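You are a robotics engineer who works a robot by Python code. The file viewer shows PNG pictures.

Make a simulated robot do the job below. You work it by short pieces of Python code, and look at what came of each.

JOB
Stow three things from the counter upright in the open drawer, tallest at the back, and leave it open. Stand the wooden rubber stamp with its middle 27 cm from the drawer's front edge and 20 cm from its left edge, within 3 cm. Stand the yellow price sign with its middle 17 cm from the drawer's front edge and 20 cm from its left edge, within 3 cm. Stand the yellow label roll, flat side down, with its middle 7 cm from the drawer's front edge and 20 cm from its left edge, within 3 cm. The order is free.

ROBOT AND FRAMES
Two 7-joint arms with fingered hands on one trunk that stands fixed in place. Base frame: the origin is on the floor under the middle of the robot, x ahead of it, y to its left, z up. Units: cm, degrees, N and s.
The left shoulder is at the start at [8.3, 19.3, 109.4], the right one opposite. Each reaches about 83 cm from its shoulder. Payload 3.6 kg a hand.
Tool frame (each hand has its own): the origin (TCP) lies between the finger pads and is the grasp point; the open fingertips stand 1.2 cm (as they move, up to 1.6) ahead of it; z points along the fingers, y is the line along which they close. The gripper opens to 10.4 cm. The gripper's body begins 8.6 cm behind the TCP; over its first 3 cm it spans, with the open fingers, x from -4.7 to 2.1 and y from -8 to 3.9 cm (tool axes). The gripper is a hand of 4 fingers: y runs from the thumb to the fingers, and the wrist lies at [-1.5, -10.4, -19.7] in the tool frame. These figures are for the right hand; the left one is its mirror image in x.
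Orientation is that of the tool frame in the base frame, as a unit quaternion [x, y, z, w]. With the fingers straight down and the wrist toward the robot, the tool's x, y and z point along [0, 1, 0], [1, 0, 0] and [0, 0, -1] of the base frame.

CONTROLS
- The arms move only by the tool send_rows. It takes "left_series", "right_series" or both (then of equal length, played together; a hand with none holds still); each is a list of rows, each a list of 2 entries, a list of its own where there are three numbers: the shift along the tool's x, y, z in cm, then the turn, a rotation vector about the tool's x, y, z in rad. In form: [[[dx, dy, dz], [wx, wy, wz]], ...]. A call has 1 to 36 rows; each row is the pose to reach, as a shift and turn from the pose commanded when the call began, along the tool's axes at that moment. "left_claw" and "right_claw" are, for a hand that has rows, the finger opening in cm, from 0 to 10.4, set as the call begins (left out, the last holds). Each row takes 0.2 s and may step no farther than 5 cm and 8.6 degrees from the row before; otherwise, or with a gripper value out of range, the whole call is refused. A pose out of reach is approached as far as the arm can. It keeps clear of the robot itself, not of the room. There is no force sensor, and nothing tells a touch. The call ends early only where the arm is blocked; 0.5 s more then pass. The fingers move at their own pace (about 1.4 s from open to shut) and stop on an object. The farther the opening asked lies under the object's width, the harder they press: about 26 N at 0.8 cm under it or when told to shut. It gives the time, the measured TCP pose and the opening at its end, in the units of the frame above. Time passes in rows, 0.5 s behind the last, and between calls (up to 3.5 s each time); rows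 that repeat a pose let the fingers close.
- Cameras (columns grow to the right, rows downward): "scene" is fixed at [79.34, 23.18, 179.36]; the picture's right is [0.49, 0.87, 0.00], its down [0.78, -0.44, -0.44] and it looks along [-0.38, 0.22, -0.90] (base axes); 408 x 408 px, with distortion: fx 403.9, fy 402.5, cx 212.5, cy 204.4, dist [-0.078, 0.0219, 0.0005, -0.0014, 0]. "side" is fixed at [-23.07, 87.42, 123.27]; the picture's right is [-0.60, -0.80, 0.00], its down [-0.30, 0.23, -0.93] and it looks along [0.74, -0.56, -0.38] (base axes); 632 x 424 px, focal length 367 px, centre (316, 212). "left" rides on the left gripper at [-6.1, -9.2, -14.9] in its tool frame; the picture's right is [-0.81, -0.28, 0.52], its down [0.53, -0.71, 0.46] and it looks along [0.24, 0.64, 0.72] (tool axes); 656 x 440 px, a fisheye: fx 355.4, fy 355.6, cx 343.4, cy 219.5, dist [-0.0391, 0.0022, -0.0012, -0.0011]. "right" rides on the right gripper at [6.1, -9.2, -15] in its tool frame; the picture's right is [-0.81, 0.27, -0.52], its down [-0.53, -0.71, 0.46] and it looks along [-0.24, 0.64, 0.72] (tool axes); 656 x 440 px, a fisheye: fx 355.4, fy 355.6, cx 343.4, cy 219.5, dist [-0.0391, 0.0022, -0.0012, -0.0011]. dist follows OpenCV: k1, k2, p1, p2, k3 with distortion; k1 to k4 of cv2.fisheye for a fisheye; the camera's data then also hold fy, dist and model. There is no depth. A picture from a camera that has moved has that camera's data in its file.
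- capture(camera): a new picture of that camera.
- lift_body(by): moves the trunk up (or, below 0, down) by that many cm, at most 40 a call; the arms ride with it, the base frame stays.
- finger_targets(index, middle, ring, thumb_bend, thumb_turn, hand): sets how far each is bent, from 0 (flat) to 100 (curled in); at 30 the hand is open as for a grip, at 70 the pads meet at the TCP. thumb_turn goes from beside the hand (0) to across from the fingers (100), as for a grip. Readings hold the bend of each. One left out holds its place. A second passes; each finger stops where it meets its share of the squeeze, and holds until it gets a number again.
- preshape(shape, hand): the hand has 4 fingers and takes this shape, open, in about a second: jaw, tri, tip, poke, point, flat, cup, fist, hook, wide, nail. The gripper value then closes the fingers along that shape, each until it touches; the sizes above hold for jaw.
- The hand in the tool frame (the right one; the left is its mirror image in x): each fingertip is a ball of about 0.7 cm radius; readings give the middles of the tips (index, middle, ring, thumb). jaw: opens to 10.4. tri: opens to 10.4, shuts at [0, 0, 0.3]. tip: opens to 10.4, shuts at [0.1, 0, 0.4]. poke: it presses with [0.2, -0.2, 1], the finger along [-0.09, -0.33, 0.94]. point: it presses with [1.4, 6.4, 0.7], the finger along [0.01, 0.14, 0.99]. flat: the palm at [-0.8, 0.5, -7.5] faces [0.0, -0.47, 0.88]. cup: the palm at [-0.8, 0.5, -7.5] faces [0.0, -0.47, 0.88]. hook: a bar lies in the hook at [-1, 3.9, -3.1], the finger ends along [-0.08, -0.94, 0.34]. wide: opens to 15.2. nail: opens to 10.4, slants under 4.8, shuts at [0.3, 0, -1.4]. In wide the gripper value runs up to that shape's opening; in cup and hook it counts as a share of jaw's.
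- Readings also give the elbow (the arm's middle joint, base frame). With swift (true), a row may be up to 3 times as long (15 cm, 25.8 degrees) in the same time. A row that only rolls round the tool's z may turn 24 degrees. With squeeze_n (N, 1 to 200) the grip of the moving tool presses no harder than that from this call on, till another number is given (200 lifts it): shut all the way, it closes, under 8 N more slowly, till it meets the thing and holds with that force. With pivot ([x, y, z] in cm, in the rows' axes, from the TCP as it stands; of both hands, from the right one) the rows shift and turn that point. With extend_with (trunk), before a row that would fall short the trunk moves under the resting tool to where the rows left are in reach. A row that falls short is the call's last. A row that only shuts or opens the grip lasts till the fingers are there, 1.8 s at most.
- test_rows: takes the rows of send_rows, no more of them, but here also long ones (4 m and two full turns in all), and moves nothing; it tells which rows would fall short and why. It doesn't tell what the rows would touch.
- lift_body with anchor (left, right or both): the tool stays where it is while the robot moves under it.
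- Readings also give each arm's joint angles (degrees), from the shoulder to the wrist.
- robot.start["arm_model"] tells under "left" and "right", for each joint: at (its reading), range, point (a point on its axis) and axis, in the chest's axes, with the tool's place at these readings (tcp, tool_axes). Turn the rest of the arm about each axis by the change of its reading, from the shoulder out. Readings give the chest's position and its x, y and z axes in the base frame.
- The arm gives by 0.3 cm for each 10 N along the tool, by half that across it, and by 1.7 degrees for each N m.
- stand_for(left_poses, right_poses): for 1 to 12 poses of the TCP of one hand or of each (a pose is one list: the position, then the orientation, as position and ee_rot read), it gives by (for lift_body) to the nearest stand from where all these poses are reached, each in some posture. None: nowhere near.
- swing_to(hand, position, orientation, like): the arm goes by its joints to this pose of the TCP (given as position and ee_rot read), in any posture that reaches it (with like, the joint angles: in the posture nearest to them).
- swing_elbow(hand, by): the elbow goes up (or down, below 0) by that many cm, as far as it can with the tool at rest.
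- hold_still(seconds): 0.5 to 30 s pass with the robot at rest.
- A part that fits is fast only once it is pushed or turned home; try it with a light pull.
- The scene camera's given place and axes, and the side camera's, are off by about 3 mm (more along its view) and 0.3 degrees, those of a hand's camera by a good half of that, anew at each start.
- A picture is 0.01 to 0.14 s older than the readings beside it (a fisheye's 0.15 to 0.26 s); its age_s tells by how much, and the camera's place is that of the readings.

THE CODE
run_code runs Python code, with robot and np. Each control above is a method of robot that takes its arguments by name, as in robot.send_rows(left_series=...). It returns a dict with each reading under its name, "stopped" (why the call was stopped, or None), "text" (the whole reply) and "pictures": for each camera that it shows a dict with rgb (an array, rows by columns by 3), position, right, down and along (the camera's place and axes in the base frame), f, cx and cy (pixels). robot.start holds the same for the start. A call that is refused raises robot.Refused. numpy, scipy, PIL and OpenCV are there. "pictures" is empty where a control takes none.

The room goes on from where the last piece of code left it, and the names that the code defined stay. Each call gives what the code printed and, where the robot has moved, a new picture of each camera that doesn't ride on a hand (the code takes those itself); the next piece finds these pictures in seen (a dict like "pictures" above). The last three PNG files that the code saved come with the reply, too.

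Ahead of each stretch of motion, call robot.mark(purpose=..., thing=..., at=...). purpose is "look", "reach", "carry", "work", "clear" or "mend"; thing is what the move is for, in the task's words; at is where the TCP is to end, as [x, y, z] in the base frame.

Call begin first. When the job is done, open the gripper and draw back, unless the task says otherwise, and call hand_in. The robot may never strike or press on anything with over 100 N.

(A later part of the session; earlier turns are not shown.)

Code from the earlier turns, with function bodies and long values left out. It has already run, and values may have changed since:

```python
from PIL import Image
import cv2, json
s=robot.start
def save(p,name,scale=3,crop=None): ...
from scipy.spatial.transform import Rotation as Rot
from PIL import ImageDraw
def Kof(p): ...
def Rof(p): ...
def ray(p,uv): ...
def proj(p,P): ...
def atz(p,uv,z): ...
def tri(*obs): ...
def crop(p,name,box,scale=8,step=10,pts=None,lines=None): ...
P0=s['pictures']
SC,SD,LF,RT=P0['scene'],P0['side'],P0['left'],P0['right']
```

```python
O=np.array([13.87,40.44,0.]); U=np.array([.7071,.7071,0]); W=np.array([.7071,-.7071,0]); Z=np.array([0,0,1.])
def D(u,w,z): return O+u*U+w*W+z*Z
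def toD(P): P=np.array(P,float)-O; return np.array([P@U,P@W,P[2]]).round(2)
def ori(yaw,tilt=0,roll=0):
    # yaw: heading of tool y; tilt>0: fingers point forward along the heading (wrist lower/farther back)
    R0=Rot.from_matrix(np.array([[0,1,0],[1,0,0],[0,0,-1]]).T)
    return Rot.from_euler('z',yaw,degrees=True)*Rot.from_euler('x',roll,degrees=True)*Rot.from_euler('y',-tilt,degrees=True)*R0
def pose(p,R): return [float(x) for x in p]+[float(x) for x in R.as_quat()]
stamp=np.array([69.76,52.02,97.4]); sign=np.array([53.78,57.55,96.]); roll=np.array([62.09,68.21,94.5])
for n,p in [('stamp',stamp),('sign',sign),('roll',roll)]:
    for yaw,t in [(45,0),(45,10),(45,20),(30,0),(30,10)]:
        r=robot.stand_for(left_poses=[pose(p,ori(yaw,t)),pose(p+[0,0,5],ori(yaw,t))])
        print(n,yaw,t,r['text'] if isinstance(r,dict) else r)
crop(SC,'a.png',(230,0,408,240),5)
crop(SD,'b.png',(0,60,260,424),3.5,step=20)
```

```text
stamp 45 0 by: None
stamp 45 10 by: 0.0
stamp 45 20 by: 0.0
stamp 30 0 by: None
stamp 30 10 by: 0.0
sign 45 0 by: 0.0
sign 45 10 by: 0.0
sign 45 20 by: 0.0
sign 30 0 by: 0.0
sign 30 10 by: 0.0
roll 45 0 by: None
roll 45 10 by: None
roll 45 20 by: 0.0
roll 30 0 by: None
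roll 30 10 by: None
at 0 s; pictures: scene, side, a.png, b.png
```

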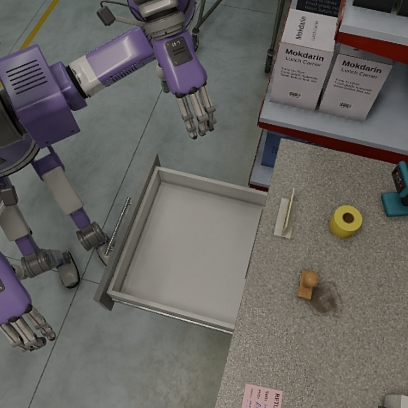

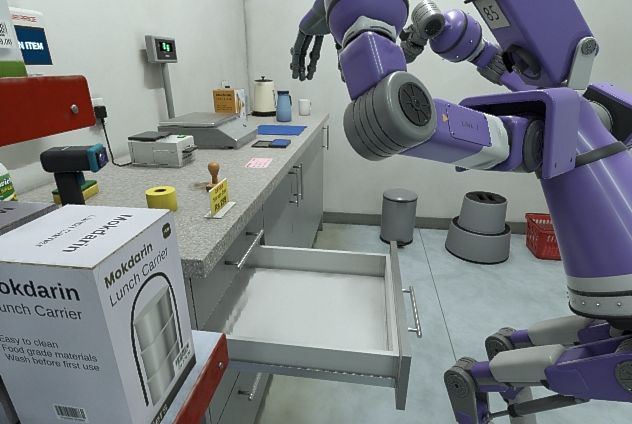

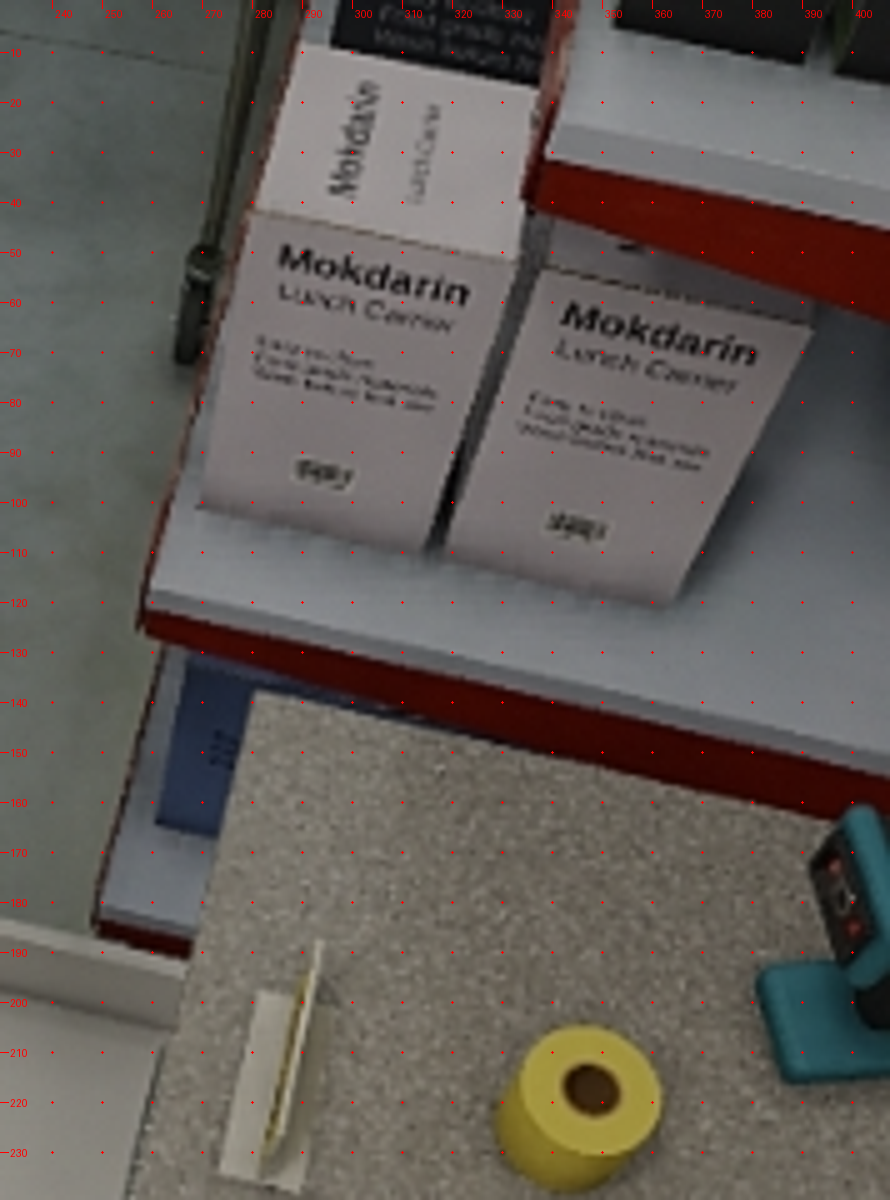

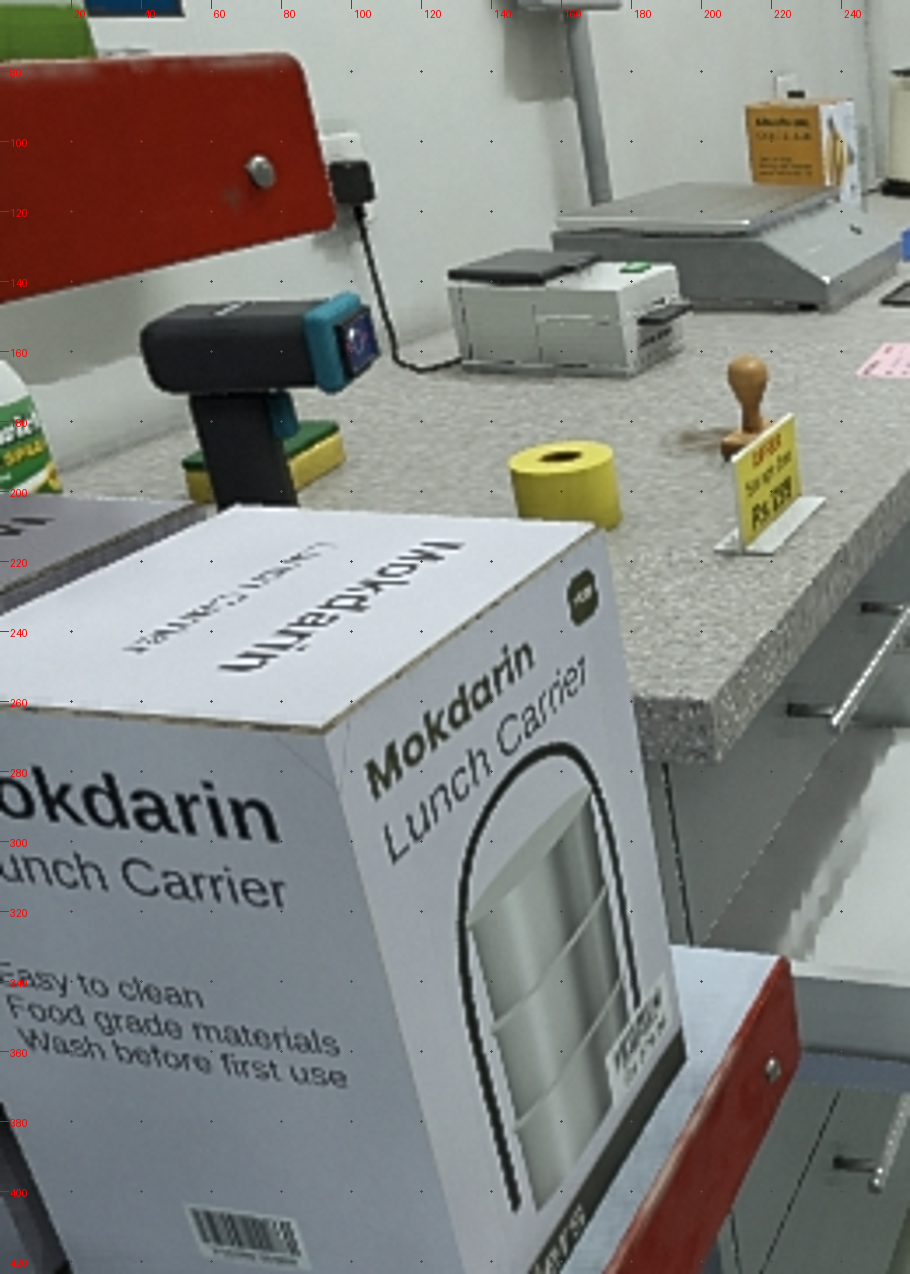

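```python
from scipy.spatial.transform import Slerp
print('box top near corner',toD(tri((SC,(279,41.5)),(SD,(171,208.5)))[0]))
print('shelf corner',toD(tri((SC,(257.5,121)),(SD,(223.5,333)))[0]))
print('upper shelf',toD(tri((SC,(335,32)),(SD,(84,76)))[0]))
print('scanner nose',tri((SC,(394,176)),(SD,(102,157))),toD(tri((SC,(394,176)),(SD,(102,157)))[0]))
print('scanner base',toD(atz(SC,(386,216),92)),toD(atz(SC,(380.5,194),92)))
print('castor',atz(SC,(267,65),4),toD(atz(SC,(267,65),4)))
print('knob scene+side',tri((SC,(310.5,278.3)),(SD,(213.1,166.5))))
for uv in [(296.8,295.7),(310,298.8),(302,269.5)]: print('block',toD(atz(SC,uv,93)))
print('roll rim',[toD(atz(SC,uv,96.37)) for uv in [(333.5,216),(362,219),(347,204.5),(349,230.7)]])
cmd={'p':np.array(s['left_position'],float),'R':Rot.from_quat(s['left_ee_rot'])}
def rows_of(poses):
    return [[[float(x) for x in cmd['R'].inv().apply(np.array(p)-cmd['p'])],[float(x) for x in (cmd['R'].inv()*R).as_rotvec()]] for p,R in poses]
def test(poses):
    r=robot.test_rows(left_series=rows_of(poses)); print(r['text']); return r
seq=[(stamp+[-1,-1,8],ori(45,10)),(stamp,ori(45,10)),(stamp+[-1,-1,8],ori(45,10)),(D(25,22,100),ori(45,10)),(D(26.5,20,68),ori(45,10)),(D(22,20,100),ori(45,5)),(sign+[0,0,7],ori(45)),(sign,ori(45)),(sign+[0,0,5],ori(45)),(D(18,20,98),ori(45)),(D(16.5,20,67),ori(45))]
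test(seq)
for t in (11,13,15,17):
  for yaw in (35,42,50):
    print(t,yaw,end=' ');test([(roll+[-2,-2,8],ori(yaw,t)),(roll,ori(yaw,t))])
test([(roll+[-2,-2,8],ori(45,16)),(roll,ori(45,16)),(roll+[-2,-2,8],ori(45,16)),(D(20,20,98),ori(10,16)),(D(7,20,80),ori(-35,16)),(D(7,20,65),ori(-35,16))])
```

```text
box top near corner [ 28.7  -23.36 107.96]
shelf corner [ 27.41 -16.02  84.4 ]
upper shelf [ 41.08 -15.78 121.09]
scanner nose (array([ 61.24,  78.19, 105.59]), [0.09, 0.09]) [ 60.19   6.8  105.59]
scanner base [63.8   9.26 92.  ] [61.95  3.56 92.  ]
castor [-59.13876391 138.25098492   4.        ] [  17.54 -120.79    4.  ]
knob scene+side (array([69.65, 52.15, 97.64]), [0.06, 0.06])
block [46.22 34.25 93.  ]
block [49.11 34.17 93.  ]
block [46.25 28.15 93.  ]
roll rim [array([50.52, 14.99, 96.37]), array([56.97, 13.98, 96.37]), array([53.16, 11.23, 96.37]), array([54.43, 17.66, 96.37])]
every row is in reach
left fingertips at the last pose, as now bent (base frame): [[44.2, 41.6, 66.8], [43.1, 42.9, 66.7], [41.9, 44.2, 67.1], [35.5, 33.8, 66.9]]
11 35 every row is in reach
left fingertips at the last pose, as now bent (base frame): [[67.1, 71.0, 95.4], [66.3, 72.4, 95.3], [65.3, 73.9, 95.7], [57.4, 64.9, 93.3]]
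11 42 every row is in reach
left fingertips at the last pose, as now bent (base frame): [[66.8, 71.6, 95.4], [65.7, 72.9, 95.3], [64.6, 74.2, 95.7], [57.8, 64.3, 93.3]]
11 50 every row is in reach
left fingertips at the last pose, as now bent (base frame): [[66.2, 72.2, 95.4], [65.0, 73.4, 95.3], [63.7, 74.5, 95.7], [58.4, 63.8, 93.3]]
13 35 every row is in reach
left fingertips at the last pose, as now bent (base frame): [[67.1, 71.0, 95.6], [66.2, 72.4, 95.5], [65.3, 73.8, 95.9], [57.4, 64.9, 93.1]]
13 42 every row is in reach
left fingertips at the last pose, as now bent (base frame): [[66.7, 71.6, 95.6], [65.7, 72.9, 95.5], [64.6, 74.2, 95.9], [57.8, 64.4, 93.1]]
13 50 every row is in reach
left fingertips at the last pose, as now bent (base frame): [[66.2, 72.2, 95.6], [65.0, 73.4, 95.5], [63.7, 74.5, 95.9], [58.4, 63.8, 93.1]]
15 35 every row is in reach
left fingertips at the last pose, as now bent (base frame): [[67.1, 70.9, 95.8], [66.2, 72.4, 95.7], [65.2, 73.8, 96.1], [57.5, 64.9, 92.9]]
15 42 every row is in reach
left fingertips at the last pose, as now bent (base frame): [[66.7, 71.5, 95.8], [65.7, 72.9, 95.7], [64.5, 74.1, 96.1], [57.9, 64.4, 92.9]]
15 50 every row is in reach
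left fingertips at the last pose, as now bent (base frame): [[66.2, 72.1, 95.8], [65.0, 73.3, 95.7], [63.7, 74.4, 96.1], [58.5, 63.9, 92.9]]
17 35 every row is in reach
left fingertips at the last pose, as now bent (base frame): [[67.0, 70.9, 96.0], [66.2, 72.4, 95.9], [65.2, 73.8, 96.3], [57.5, 65.0, 92.7]]
17 42 every row is in reach
left fingertips at the last pose, as now bent (base frame): [[66.7, 71.5, 96.0], [65.6, 72.9, 95.9], [64.5, 74.1, 96.3], [57.9, 64.4, 92.7]]
17 50 every row is in reach
left fingertips at the last pose, as now bent (base frame): [[66.2, 72.1, 96.0], [64.9, 73.3, 95.9], [63.6, 74.4, 96.3], [58.5, 63.9, 92.7]]
every row is in reach
left fingertips at the last pose, as now bent (base frame): [[37.2, 27.5, 66.4], [38.3, 28.8, 66.3], [39.3, 30.2, 66.7], [28.4, 34.5, 63.3]]
at 0 s; pictures: scene, side
```

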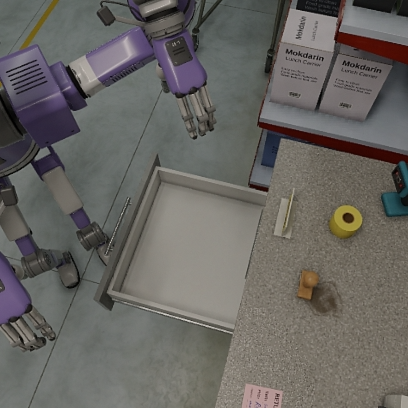

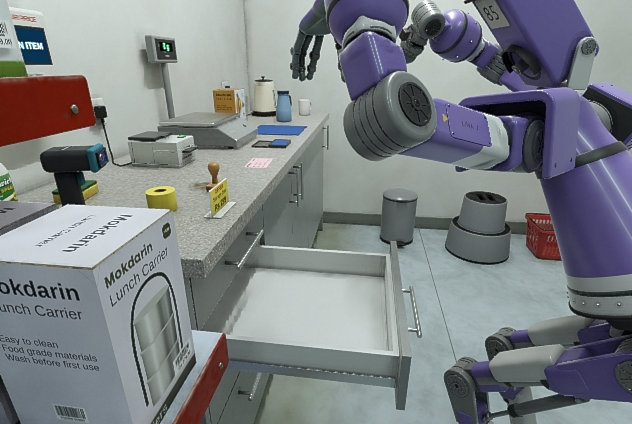

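```python
from scipy.special import comb
def bez(ctrl,n=400):
    c=np.array(ctrl,float);k=len(c)-1;t=np.linspace(0,1,n)[:,None]
    return sum(comb(k,i)*t**i*(1-t)**(k-i)*c[i] for i in range(k+1))
def plan(curve,R1,vmax=4.2,acc=1.1,rs=(0,1),R0=None,wmax=7.5,dec=None):
    R0=cmd['R'] if R0 is None else R0
    dec=acc if dec is None else dec
    L=np.r_[0,np.cumsum(np.linalg.norm(np.diff(curve,axis=0),axis=1))]
    sl=Slerp([0,1],Rot.concatenate([R0,R1]))
    while True:
        ss=np.linspace(0,L[-1],2001); sm=(ss[1:]+ss[:-1])/2
        v=np.minimum(vmax,np.minimum(np.sqrt(2*acc*sm),np.sqrt(2*dec*(L[-1]-sm))))
        T=np.r_[0,np.cumsum(np.diff(ss)/v)]; n=int(np.ceil(T[-1]))
        si=np.interp(np.linspace(0,T[-1],n+1)[1:],T,ss)
        ps=np.stack([np.interp(si,L,curve[:,i]) for i in range(3)],1)
        f=np.clip((si/L[-1]-rs[0])/(rs[1]-rs[0]),0,1); f=f*f*(3-2*f)
        Rs=[sl(x) for x in f]
        a=[np.degrees((A.inv()*B).magnitude()) for A,B in zip([R0]+Rs[:-1],Rs)]
        if max(a)<=wmax: return list(zip(ps,Rs))
        vmax*=0.93
def state(r):
    p=np.array(r['left_position']);R=Rot.from_quat(r['left_ee_rot'])
    print('t',r['time_s'],'stopped',r['stopped'],'\n tcp',p,'D',toD(p),'err',(p-cmd['p']).round(2),'rot err',np.degrees((cmd['R'].inv()*R).as_rotvec()).round(1),'gap',r['left_finger_gap'],'\n bend',r['left_bend'],'tips',r['left_fingertips'],'\n elbow',r['left_elbow'],toD(r['left_elbow']),'joints',r['left_joint angles'],'chest',r['chest position'])
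def go(poses,**kw):
    global last
    r=robot.send_rows(left_series=rows_of(poses),**kw)
    cmd['p']=np.array(poses[-1][0],float);cmd['R']=poses[-1][1]
    last=r;state(r);return r
def cap(c):
    return robot.capture(camera=c)['pictures'][c]
Rs_=ori(45,10)
knob=np.array([69.68,52.1,97.55])
pre=knob+Rs_.apply([-0.25,0,-7])
ps=plan(bez([cmd['p'],cmd['p']+[14,4,0],pre+Rs_.apply([0,0,-10]),pre]),Rs_,rs=(0,0.9))
print(len(ps),pre)
t=robot.test_rows(left_series=rows_of(ps));print(t['text'])
if 'every row is in reach' in t['text']:
    robot.mark(purpose='reach',thing='wooden rubber stamp',at=[float(x) for x in pre])
    r=go(ps,left_claw=7.0)
    print(r['text'],r['pictures'].keys())
    L1=cap('left'); save(L1,'a.png',2.2)
```

```text
15 [ 68.99726207  51.06370868 104.44365427]
every row is in reach
left fingertips at the last pose, as now bent (base frame): [[73.5, 54.7, 105.2], [72.4, 56.0, 105.2], [71.2, 57.2, 105.6], [64.9, 46.9, 103.3]]
t 3.5 stopped None 
 tcp [ 68.89  50.96 104.42] D [ 46.34  31.47 104.42] err [-0.11 -0.1  -0.02] rot err [0.1 0.1 0.1] gap 6.87 
 bend [43.0, 43.0, 43.0, 44.0, 99.0] tips [[-0.6, 4.2, 0.4], [1.16, 4.21, 0.47], [2.7, 4.31, 0.01], [-0.02, -4.33, 0.37]] 
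 elbow [29.29, 39.42, 119.76] [ 10.18  11.62 119.76] joints [-26.0, 134.9, 51.9, 51.9, 79.3, -60.5, 54.3] chest [6.62, -0.03, 110.35]
time_s: 3.5
left_position: [68.89, 50.96, 104.42]
left_ee_rot: [0.382, 0.92, 0.08, 0.032]
left_finger_gap: 6.87
left_shape: jaw
left_bend: [43.0, 43.0, 43.0, 44.0, 99.0]
left_fingertips: [[-0.6, 4.2, 0.4], [1.16, 4.21, 0.47], [2.7, 4.31, 0.01], [-0.02, -4.33, 0.37]]
left_joint angles: [-26.0, 134.9, 51.9, 51.9, 79.3, -60.5, 54.3]
left_elbow: [29.29, 39.42, 119.76]
right_position: [53.06, 3.86, 113.4]
right_ee_rot: [0.708, 0.707, 0.0, 0.0]
right_finger_gap: 10.34
right_shape: jaw
right_bend: [30.0, 30.0, 30.0, 30.0, 97.0]
right_fingertips: [[0.53, 5.8, 0.32], [-1.06, 5.85, 0.4], [-2.78, 5.88, -0.06], [0.01, -5.89, 0.24]]
right_joint angles: [147.5, 13.4, -75.8, 88.4, -102.8, 100.5, -107.7]
right_elbow: [36.45, -23.78, 122.43]
left joints allow a turn about the tool's z of: [50.0, -30.0]
trunk travel left (down, up): [-32.5, 21.1]
chest position: [6.62, -0.03, 110.35]
chest axes: [[0.8378, 0.0, -0.546], [0.0, 1.0, 0.0], [0.546, 0.0, 0.8378]] dict_keys([])
at 4 s; pictures: scene, side, a.png
```

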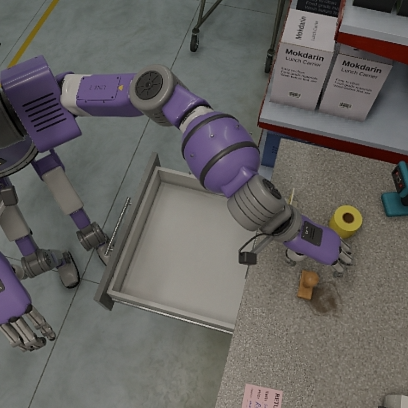

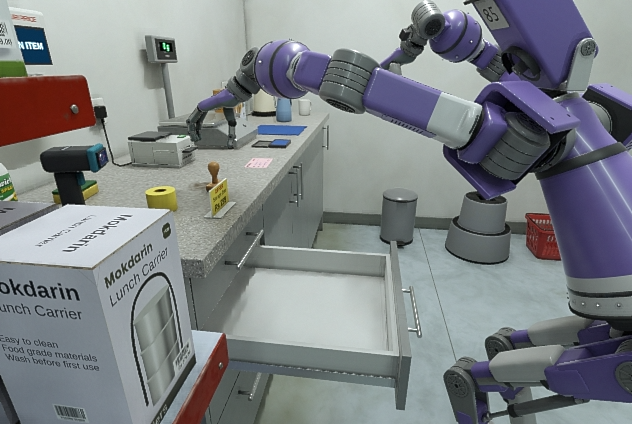

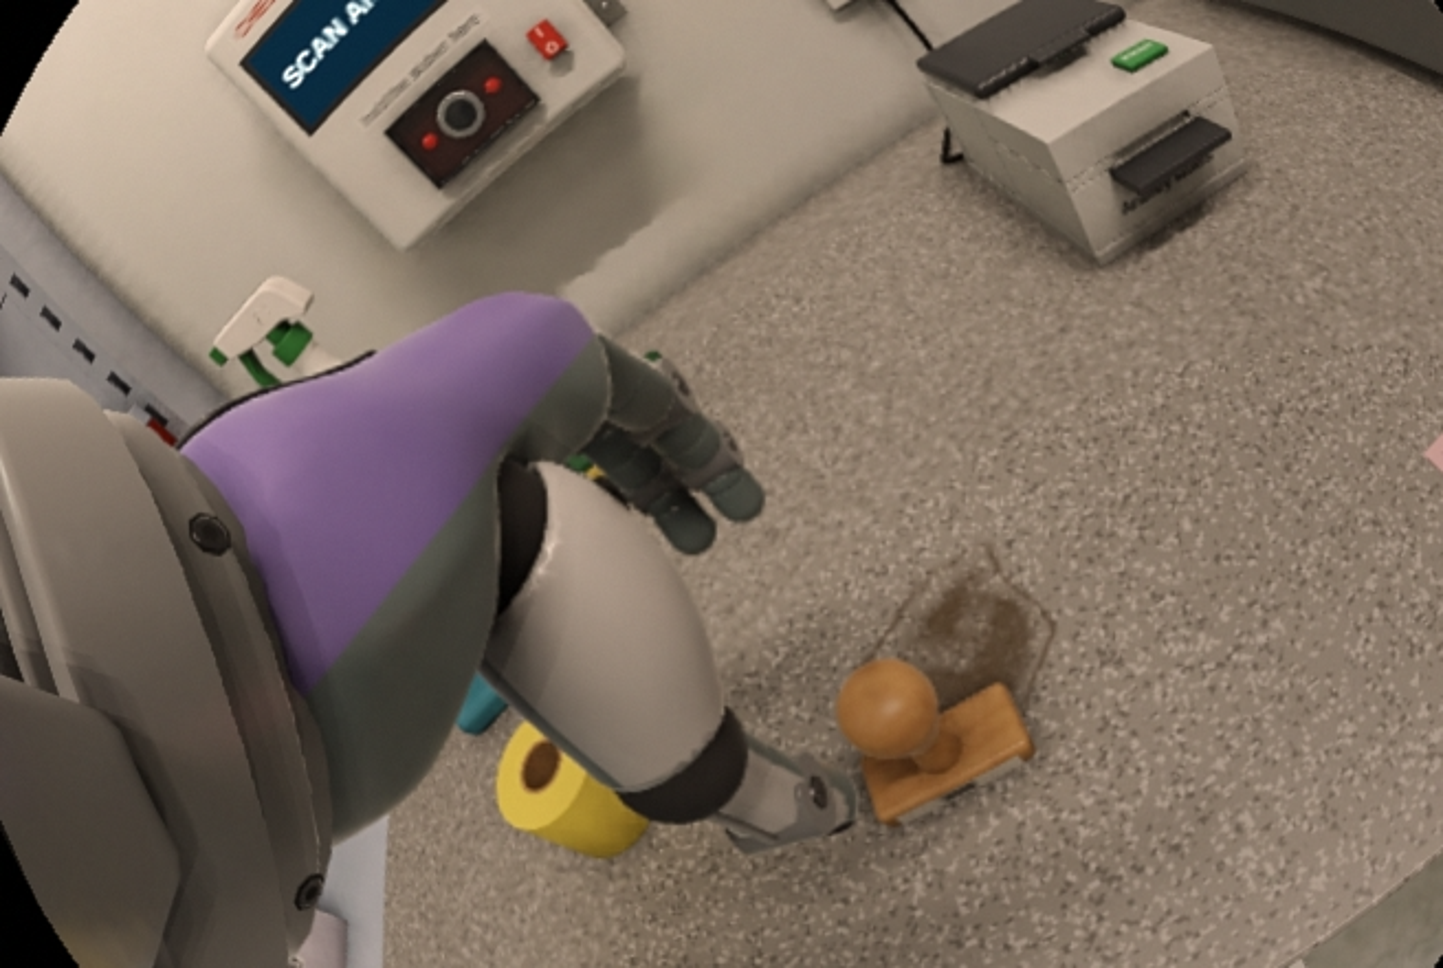

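```python
def tips(r):
    R=Rot.from_quat(r['left_ee_rot']);return np.array(r['left_position'])+R.apply(np.array(r['left_fingertips']))
blk=[D(46.2,34.2,93),D(49.1,34.2,93),D(49.1,28.2,93),D(46.2,28.2,93),D(46.2,34.2,93)]
crop(L1,'a.png',(290,190,490,400),6,pts=np.vstack([tips(last),knob]),lines=[blk])
crop(L1,'b.png',(210,310,310,400),9,pts=[[62.09,68.21,96.37]])
crop(seen['side'],'c.png',(170,85,260,200),9,pts=np.vstack([tips(last),knob]))
```

```text
at 4 s; pictures: a.png, b.png, c.png
```

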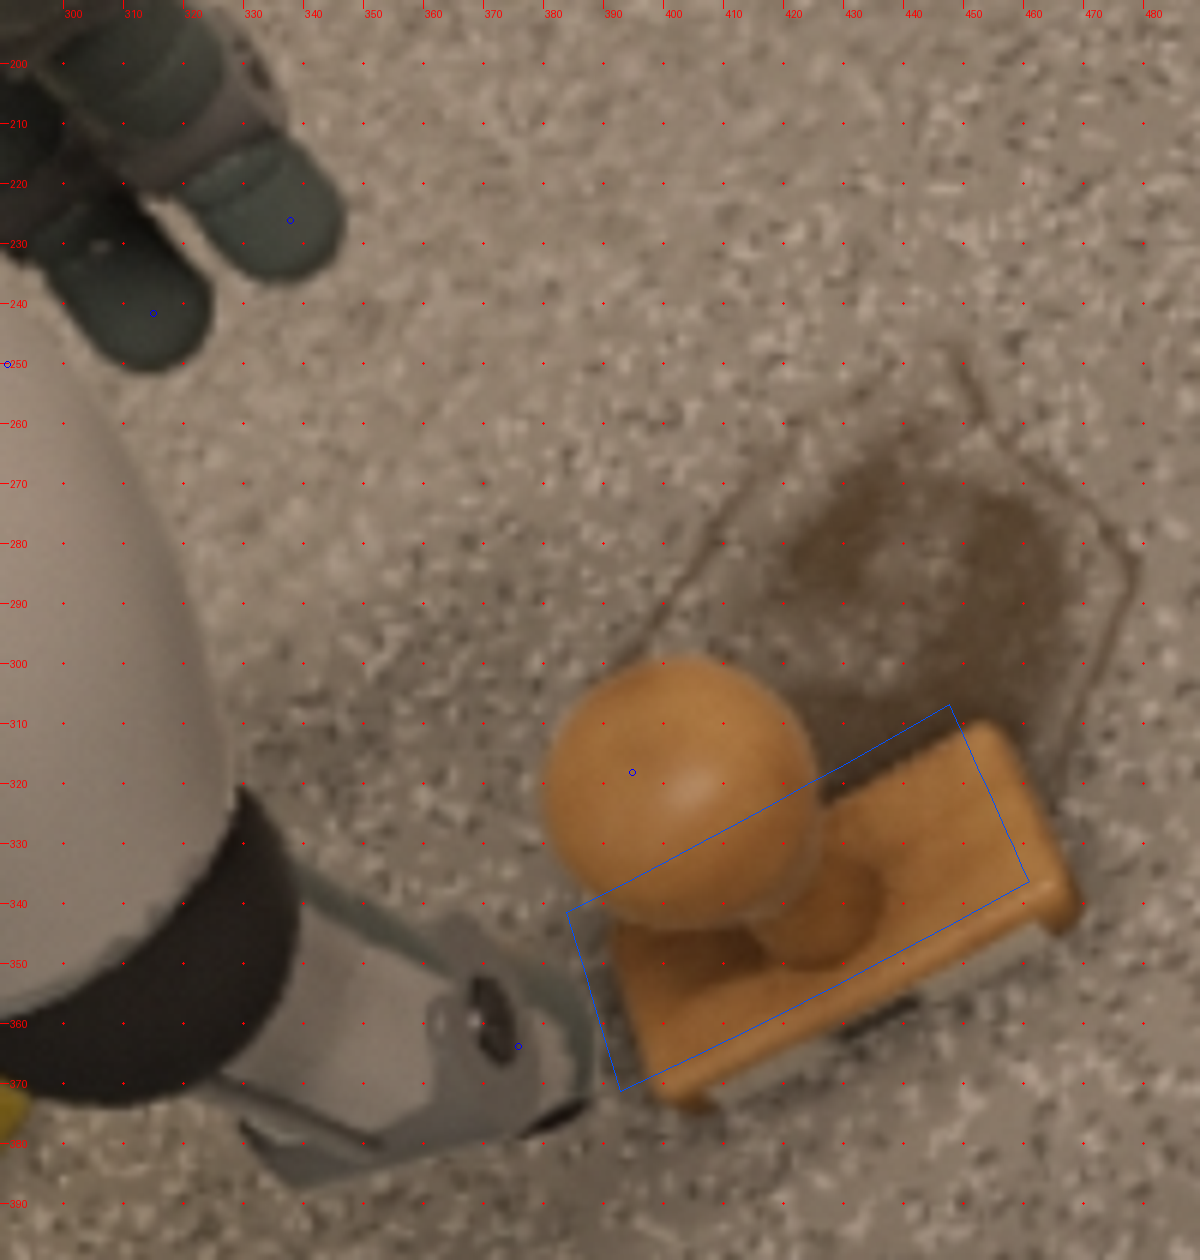

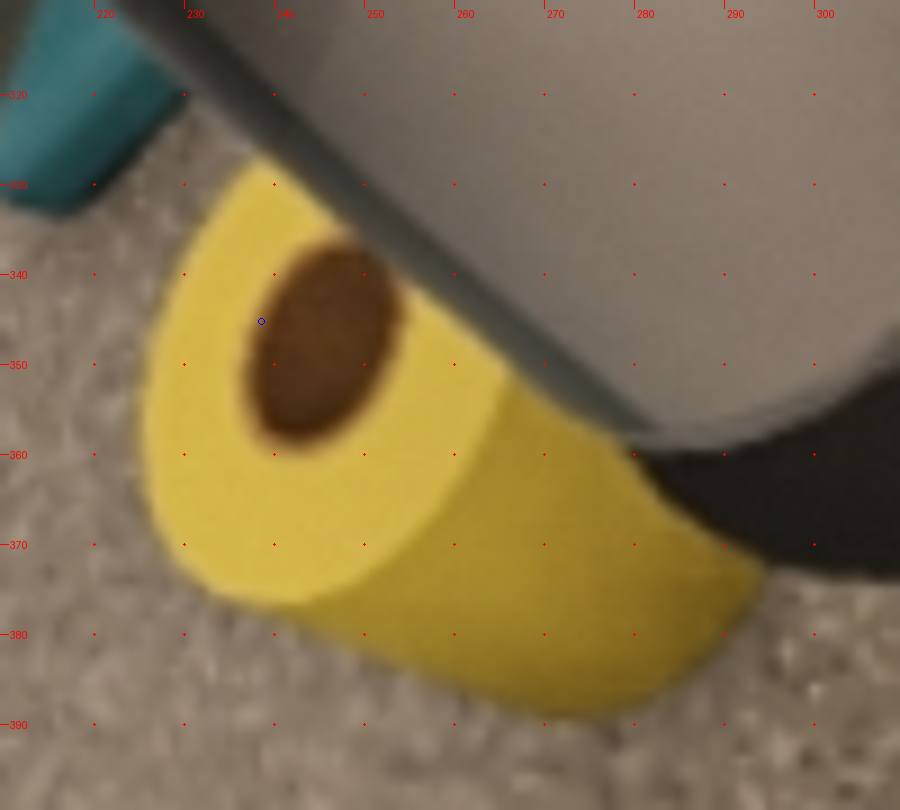

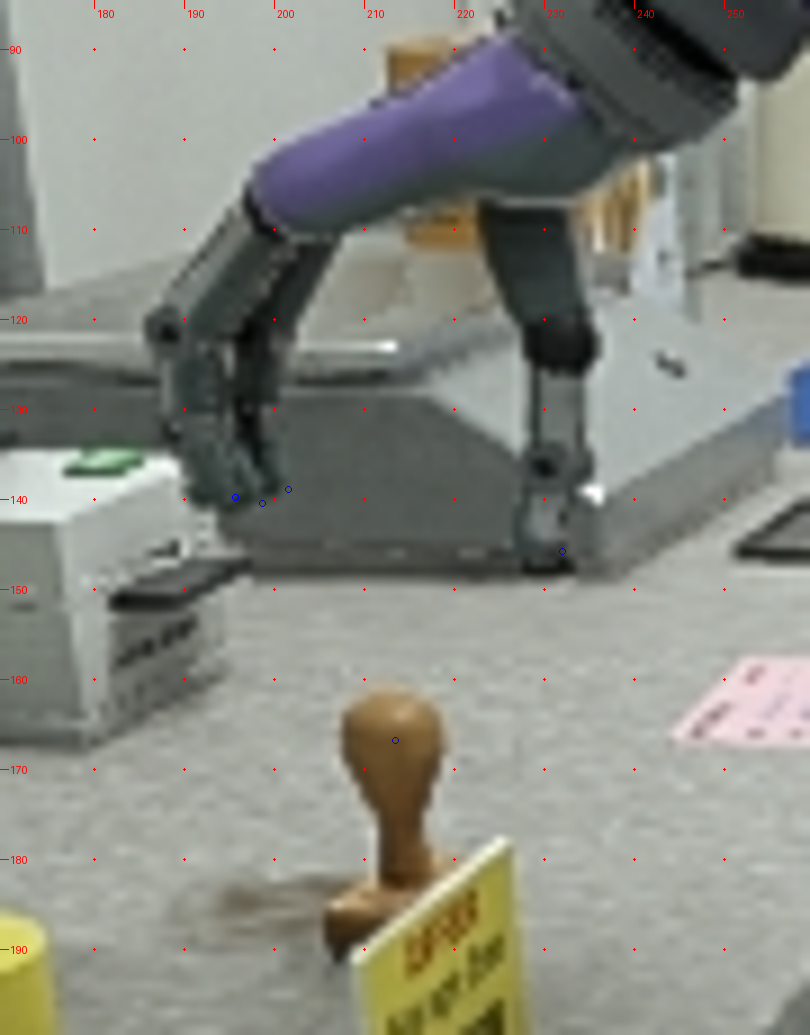

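```python
S1=seen['scene'];D1=seen['side'];r1=last
def montage(items,name):
    ims=[]
    for i,(p,box,sc,pts) in enumerate(items):
        crop(p,'/tmp/_m.png',box,sc,pts=pts); ims.append(Image.open('/tmp/_m.png').copy())
    Wd=1500;x=y=h=0;pos=[]
    for im in ims:
        if x+im.width>Wd: x=0;y+=h+6;h=0
        pos.append((x,y));x+=im.width+6;h=max(h,im.height)
    M=Image.new('RGB',(Wd,y+h),'white')
    for im,q in zip(ims,pos): M.paste(im,q)
    M.save(name)
montage([(SC,(235,375,295,408),10,None),(SD,(235,150,285,175),12,None),(LF,(365,60,425,120),10,None),(RT,(160,50,255,100),9,None)],'a.png')
montage([(SD,(160,122,205,170),11,None),(LF,(265,65,325,140),9,None),(L1,(470,5,580,125),6,None),(S1,(275,230,365,300),9,tips(r1))],'b.png')
montage([(SC,(175,95,225,145),12,tips(s)),(SD,(280,40,330,90),12,tips(s)),(LF,(305,240,360,310),10,None),(SC,(0,295,65,360),10,np.array(s['right_position'])+Rot.from_quat(s['right_ee_rot']).apply(s['right_fingertips']))],'c.png')
```

```text
at 4 s; pictures: b.png, _m.png, c.png
```

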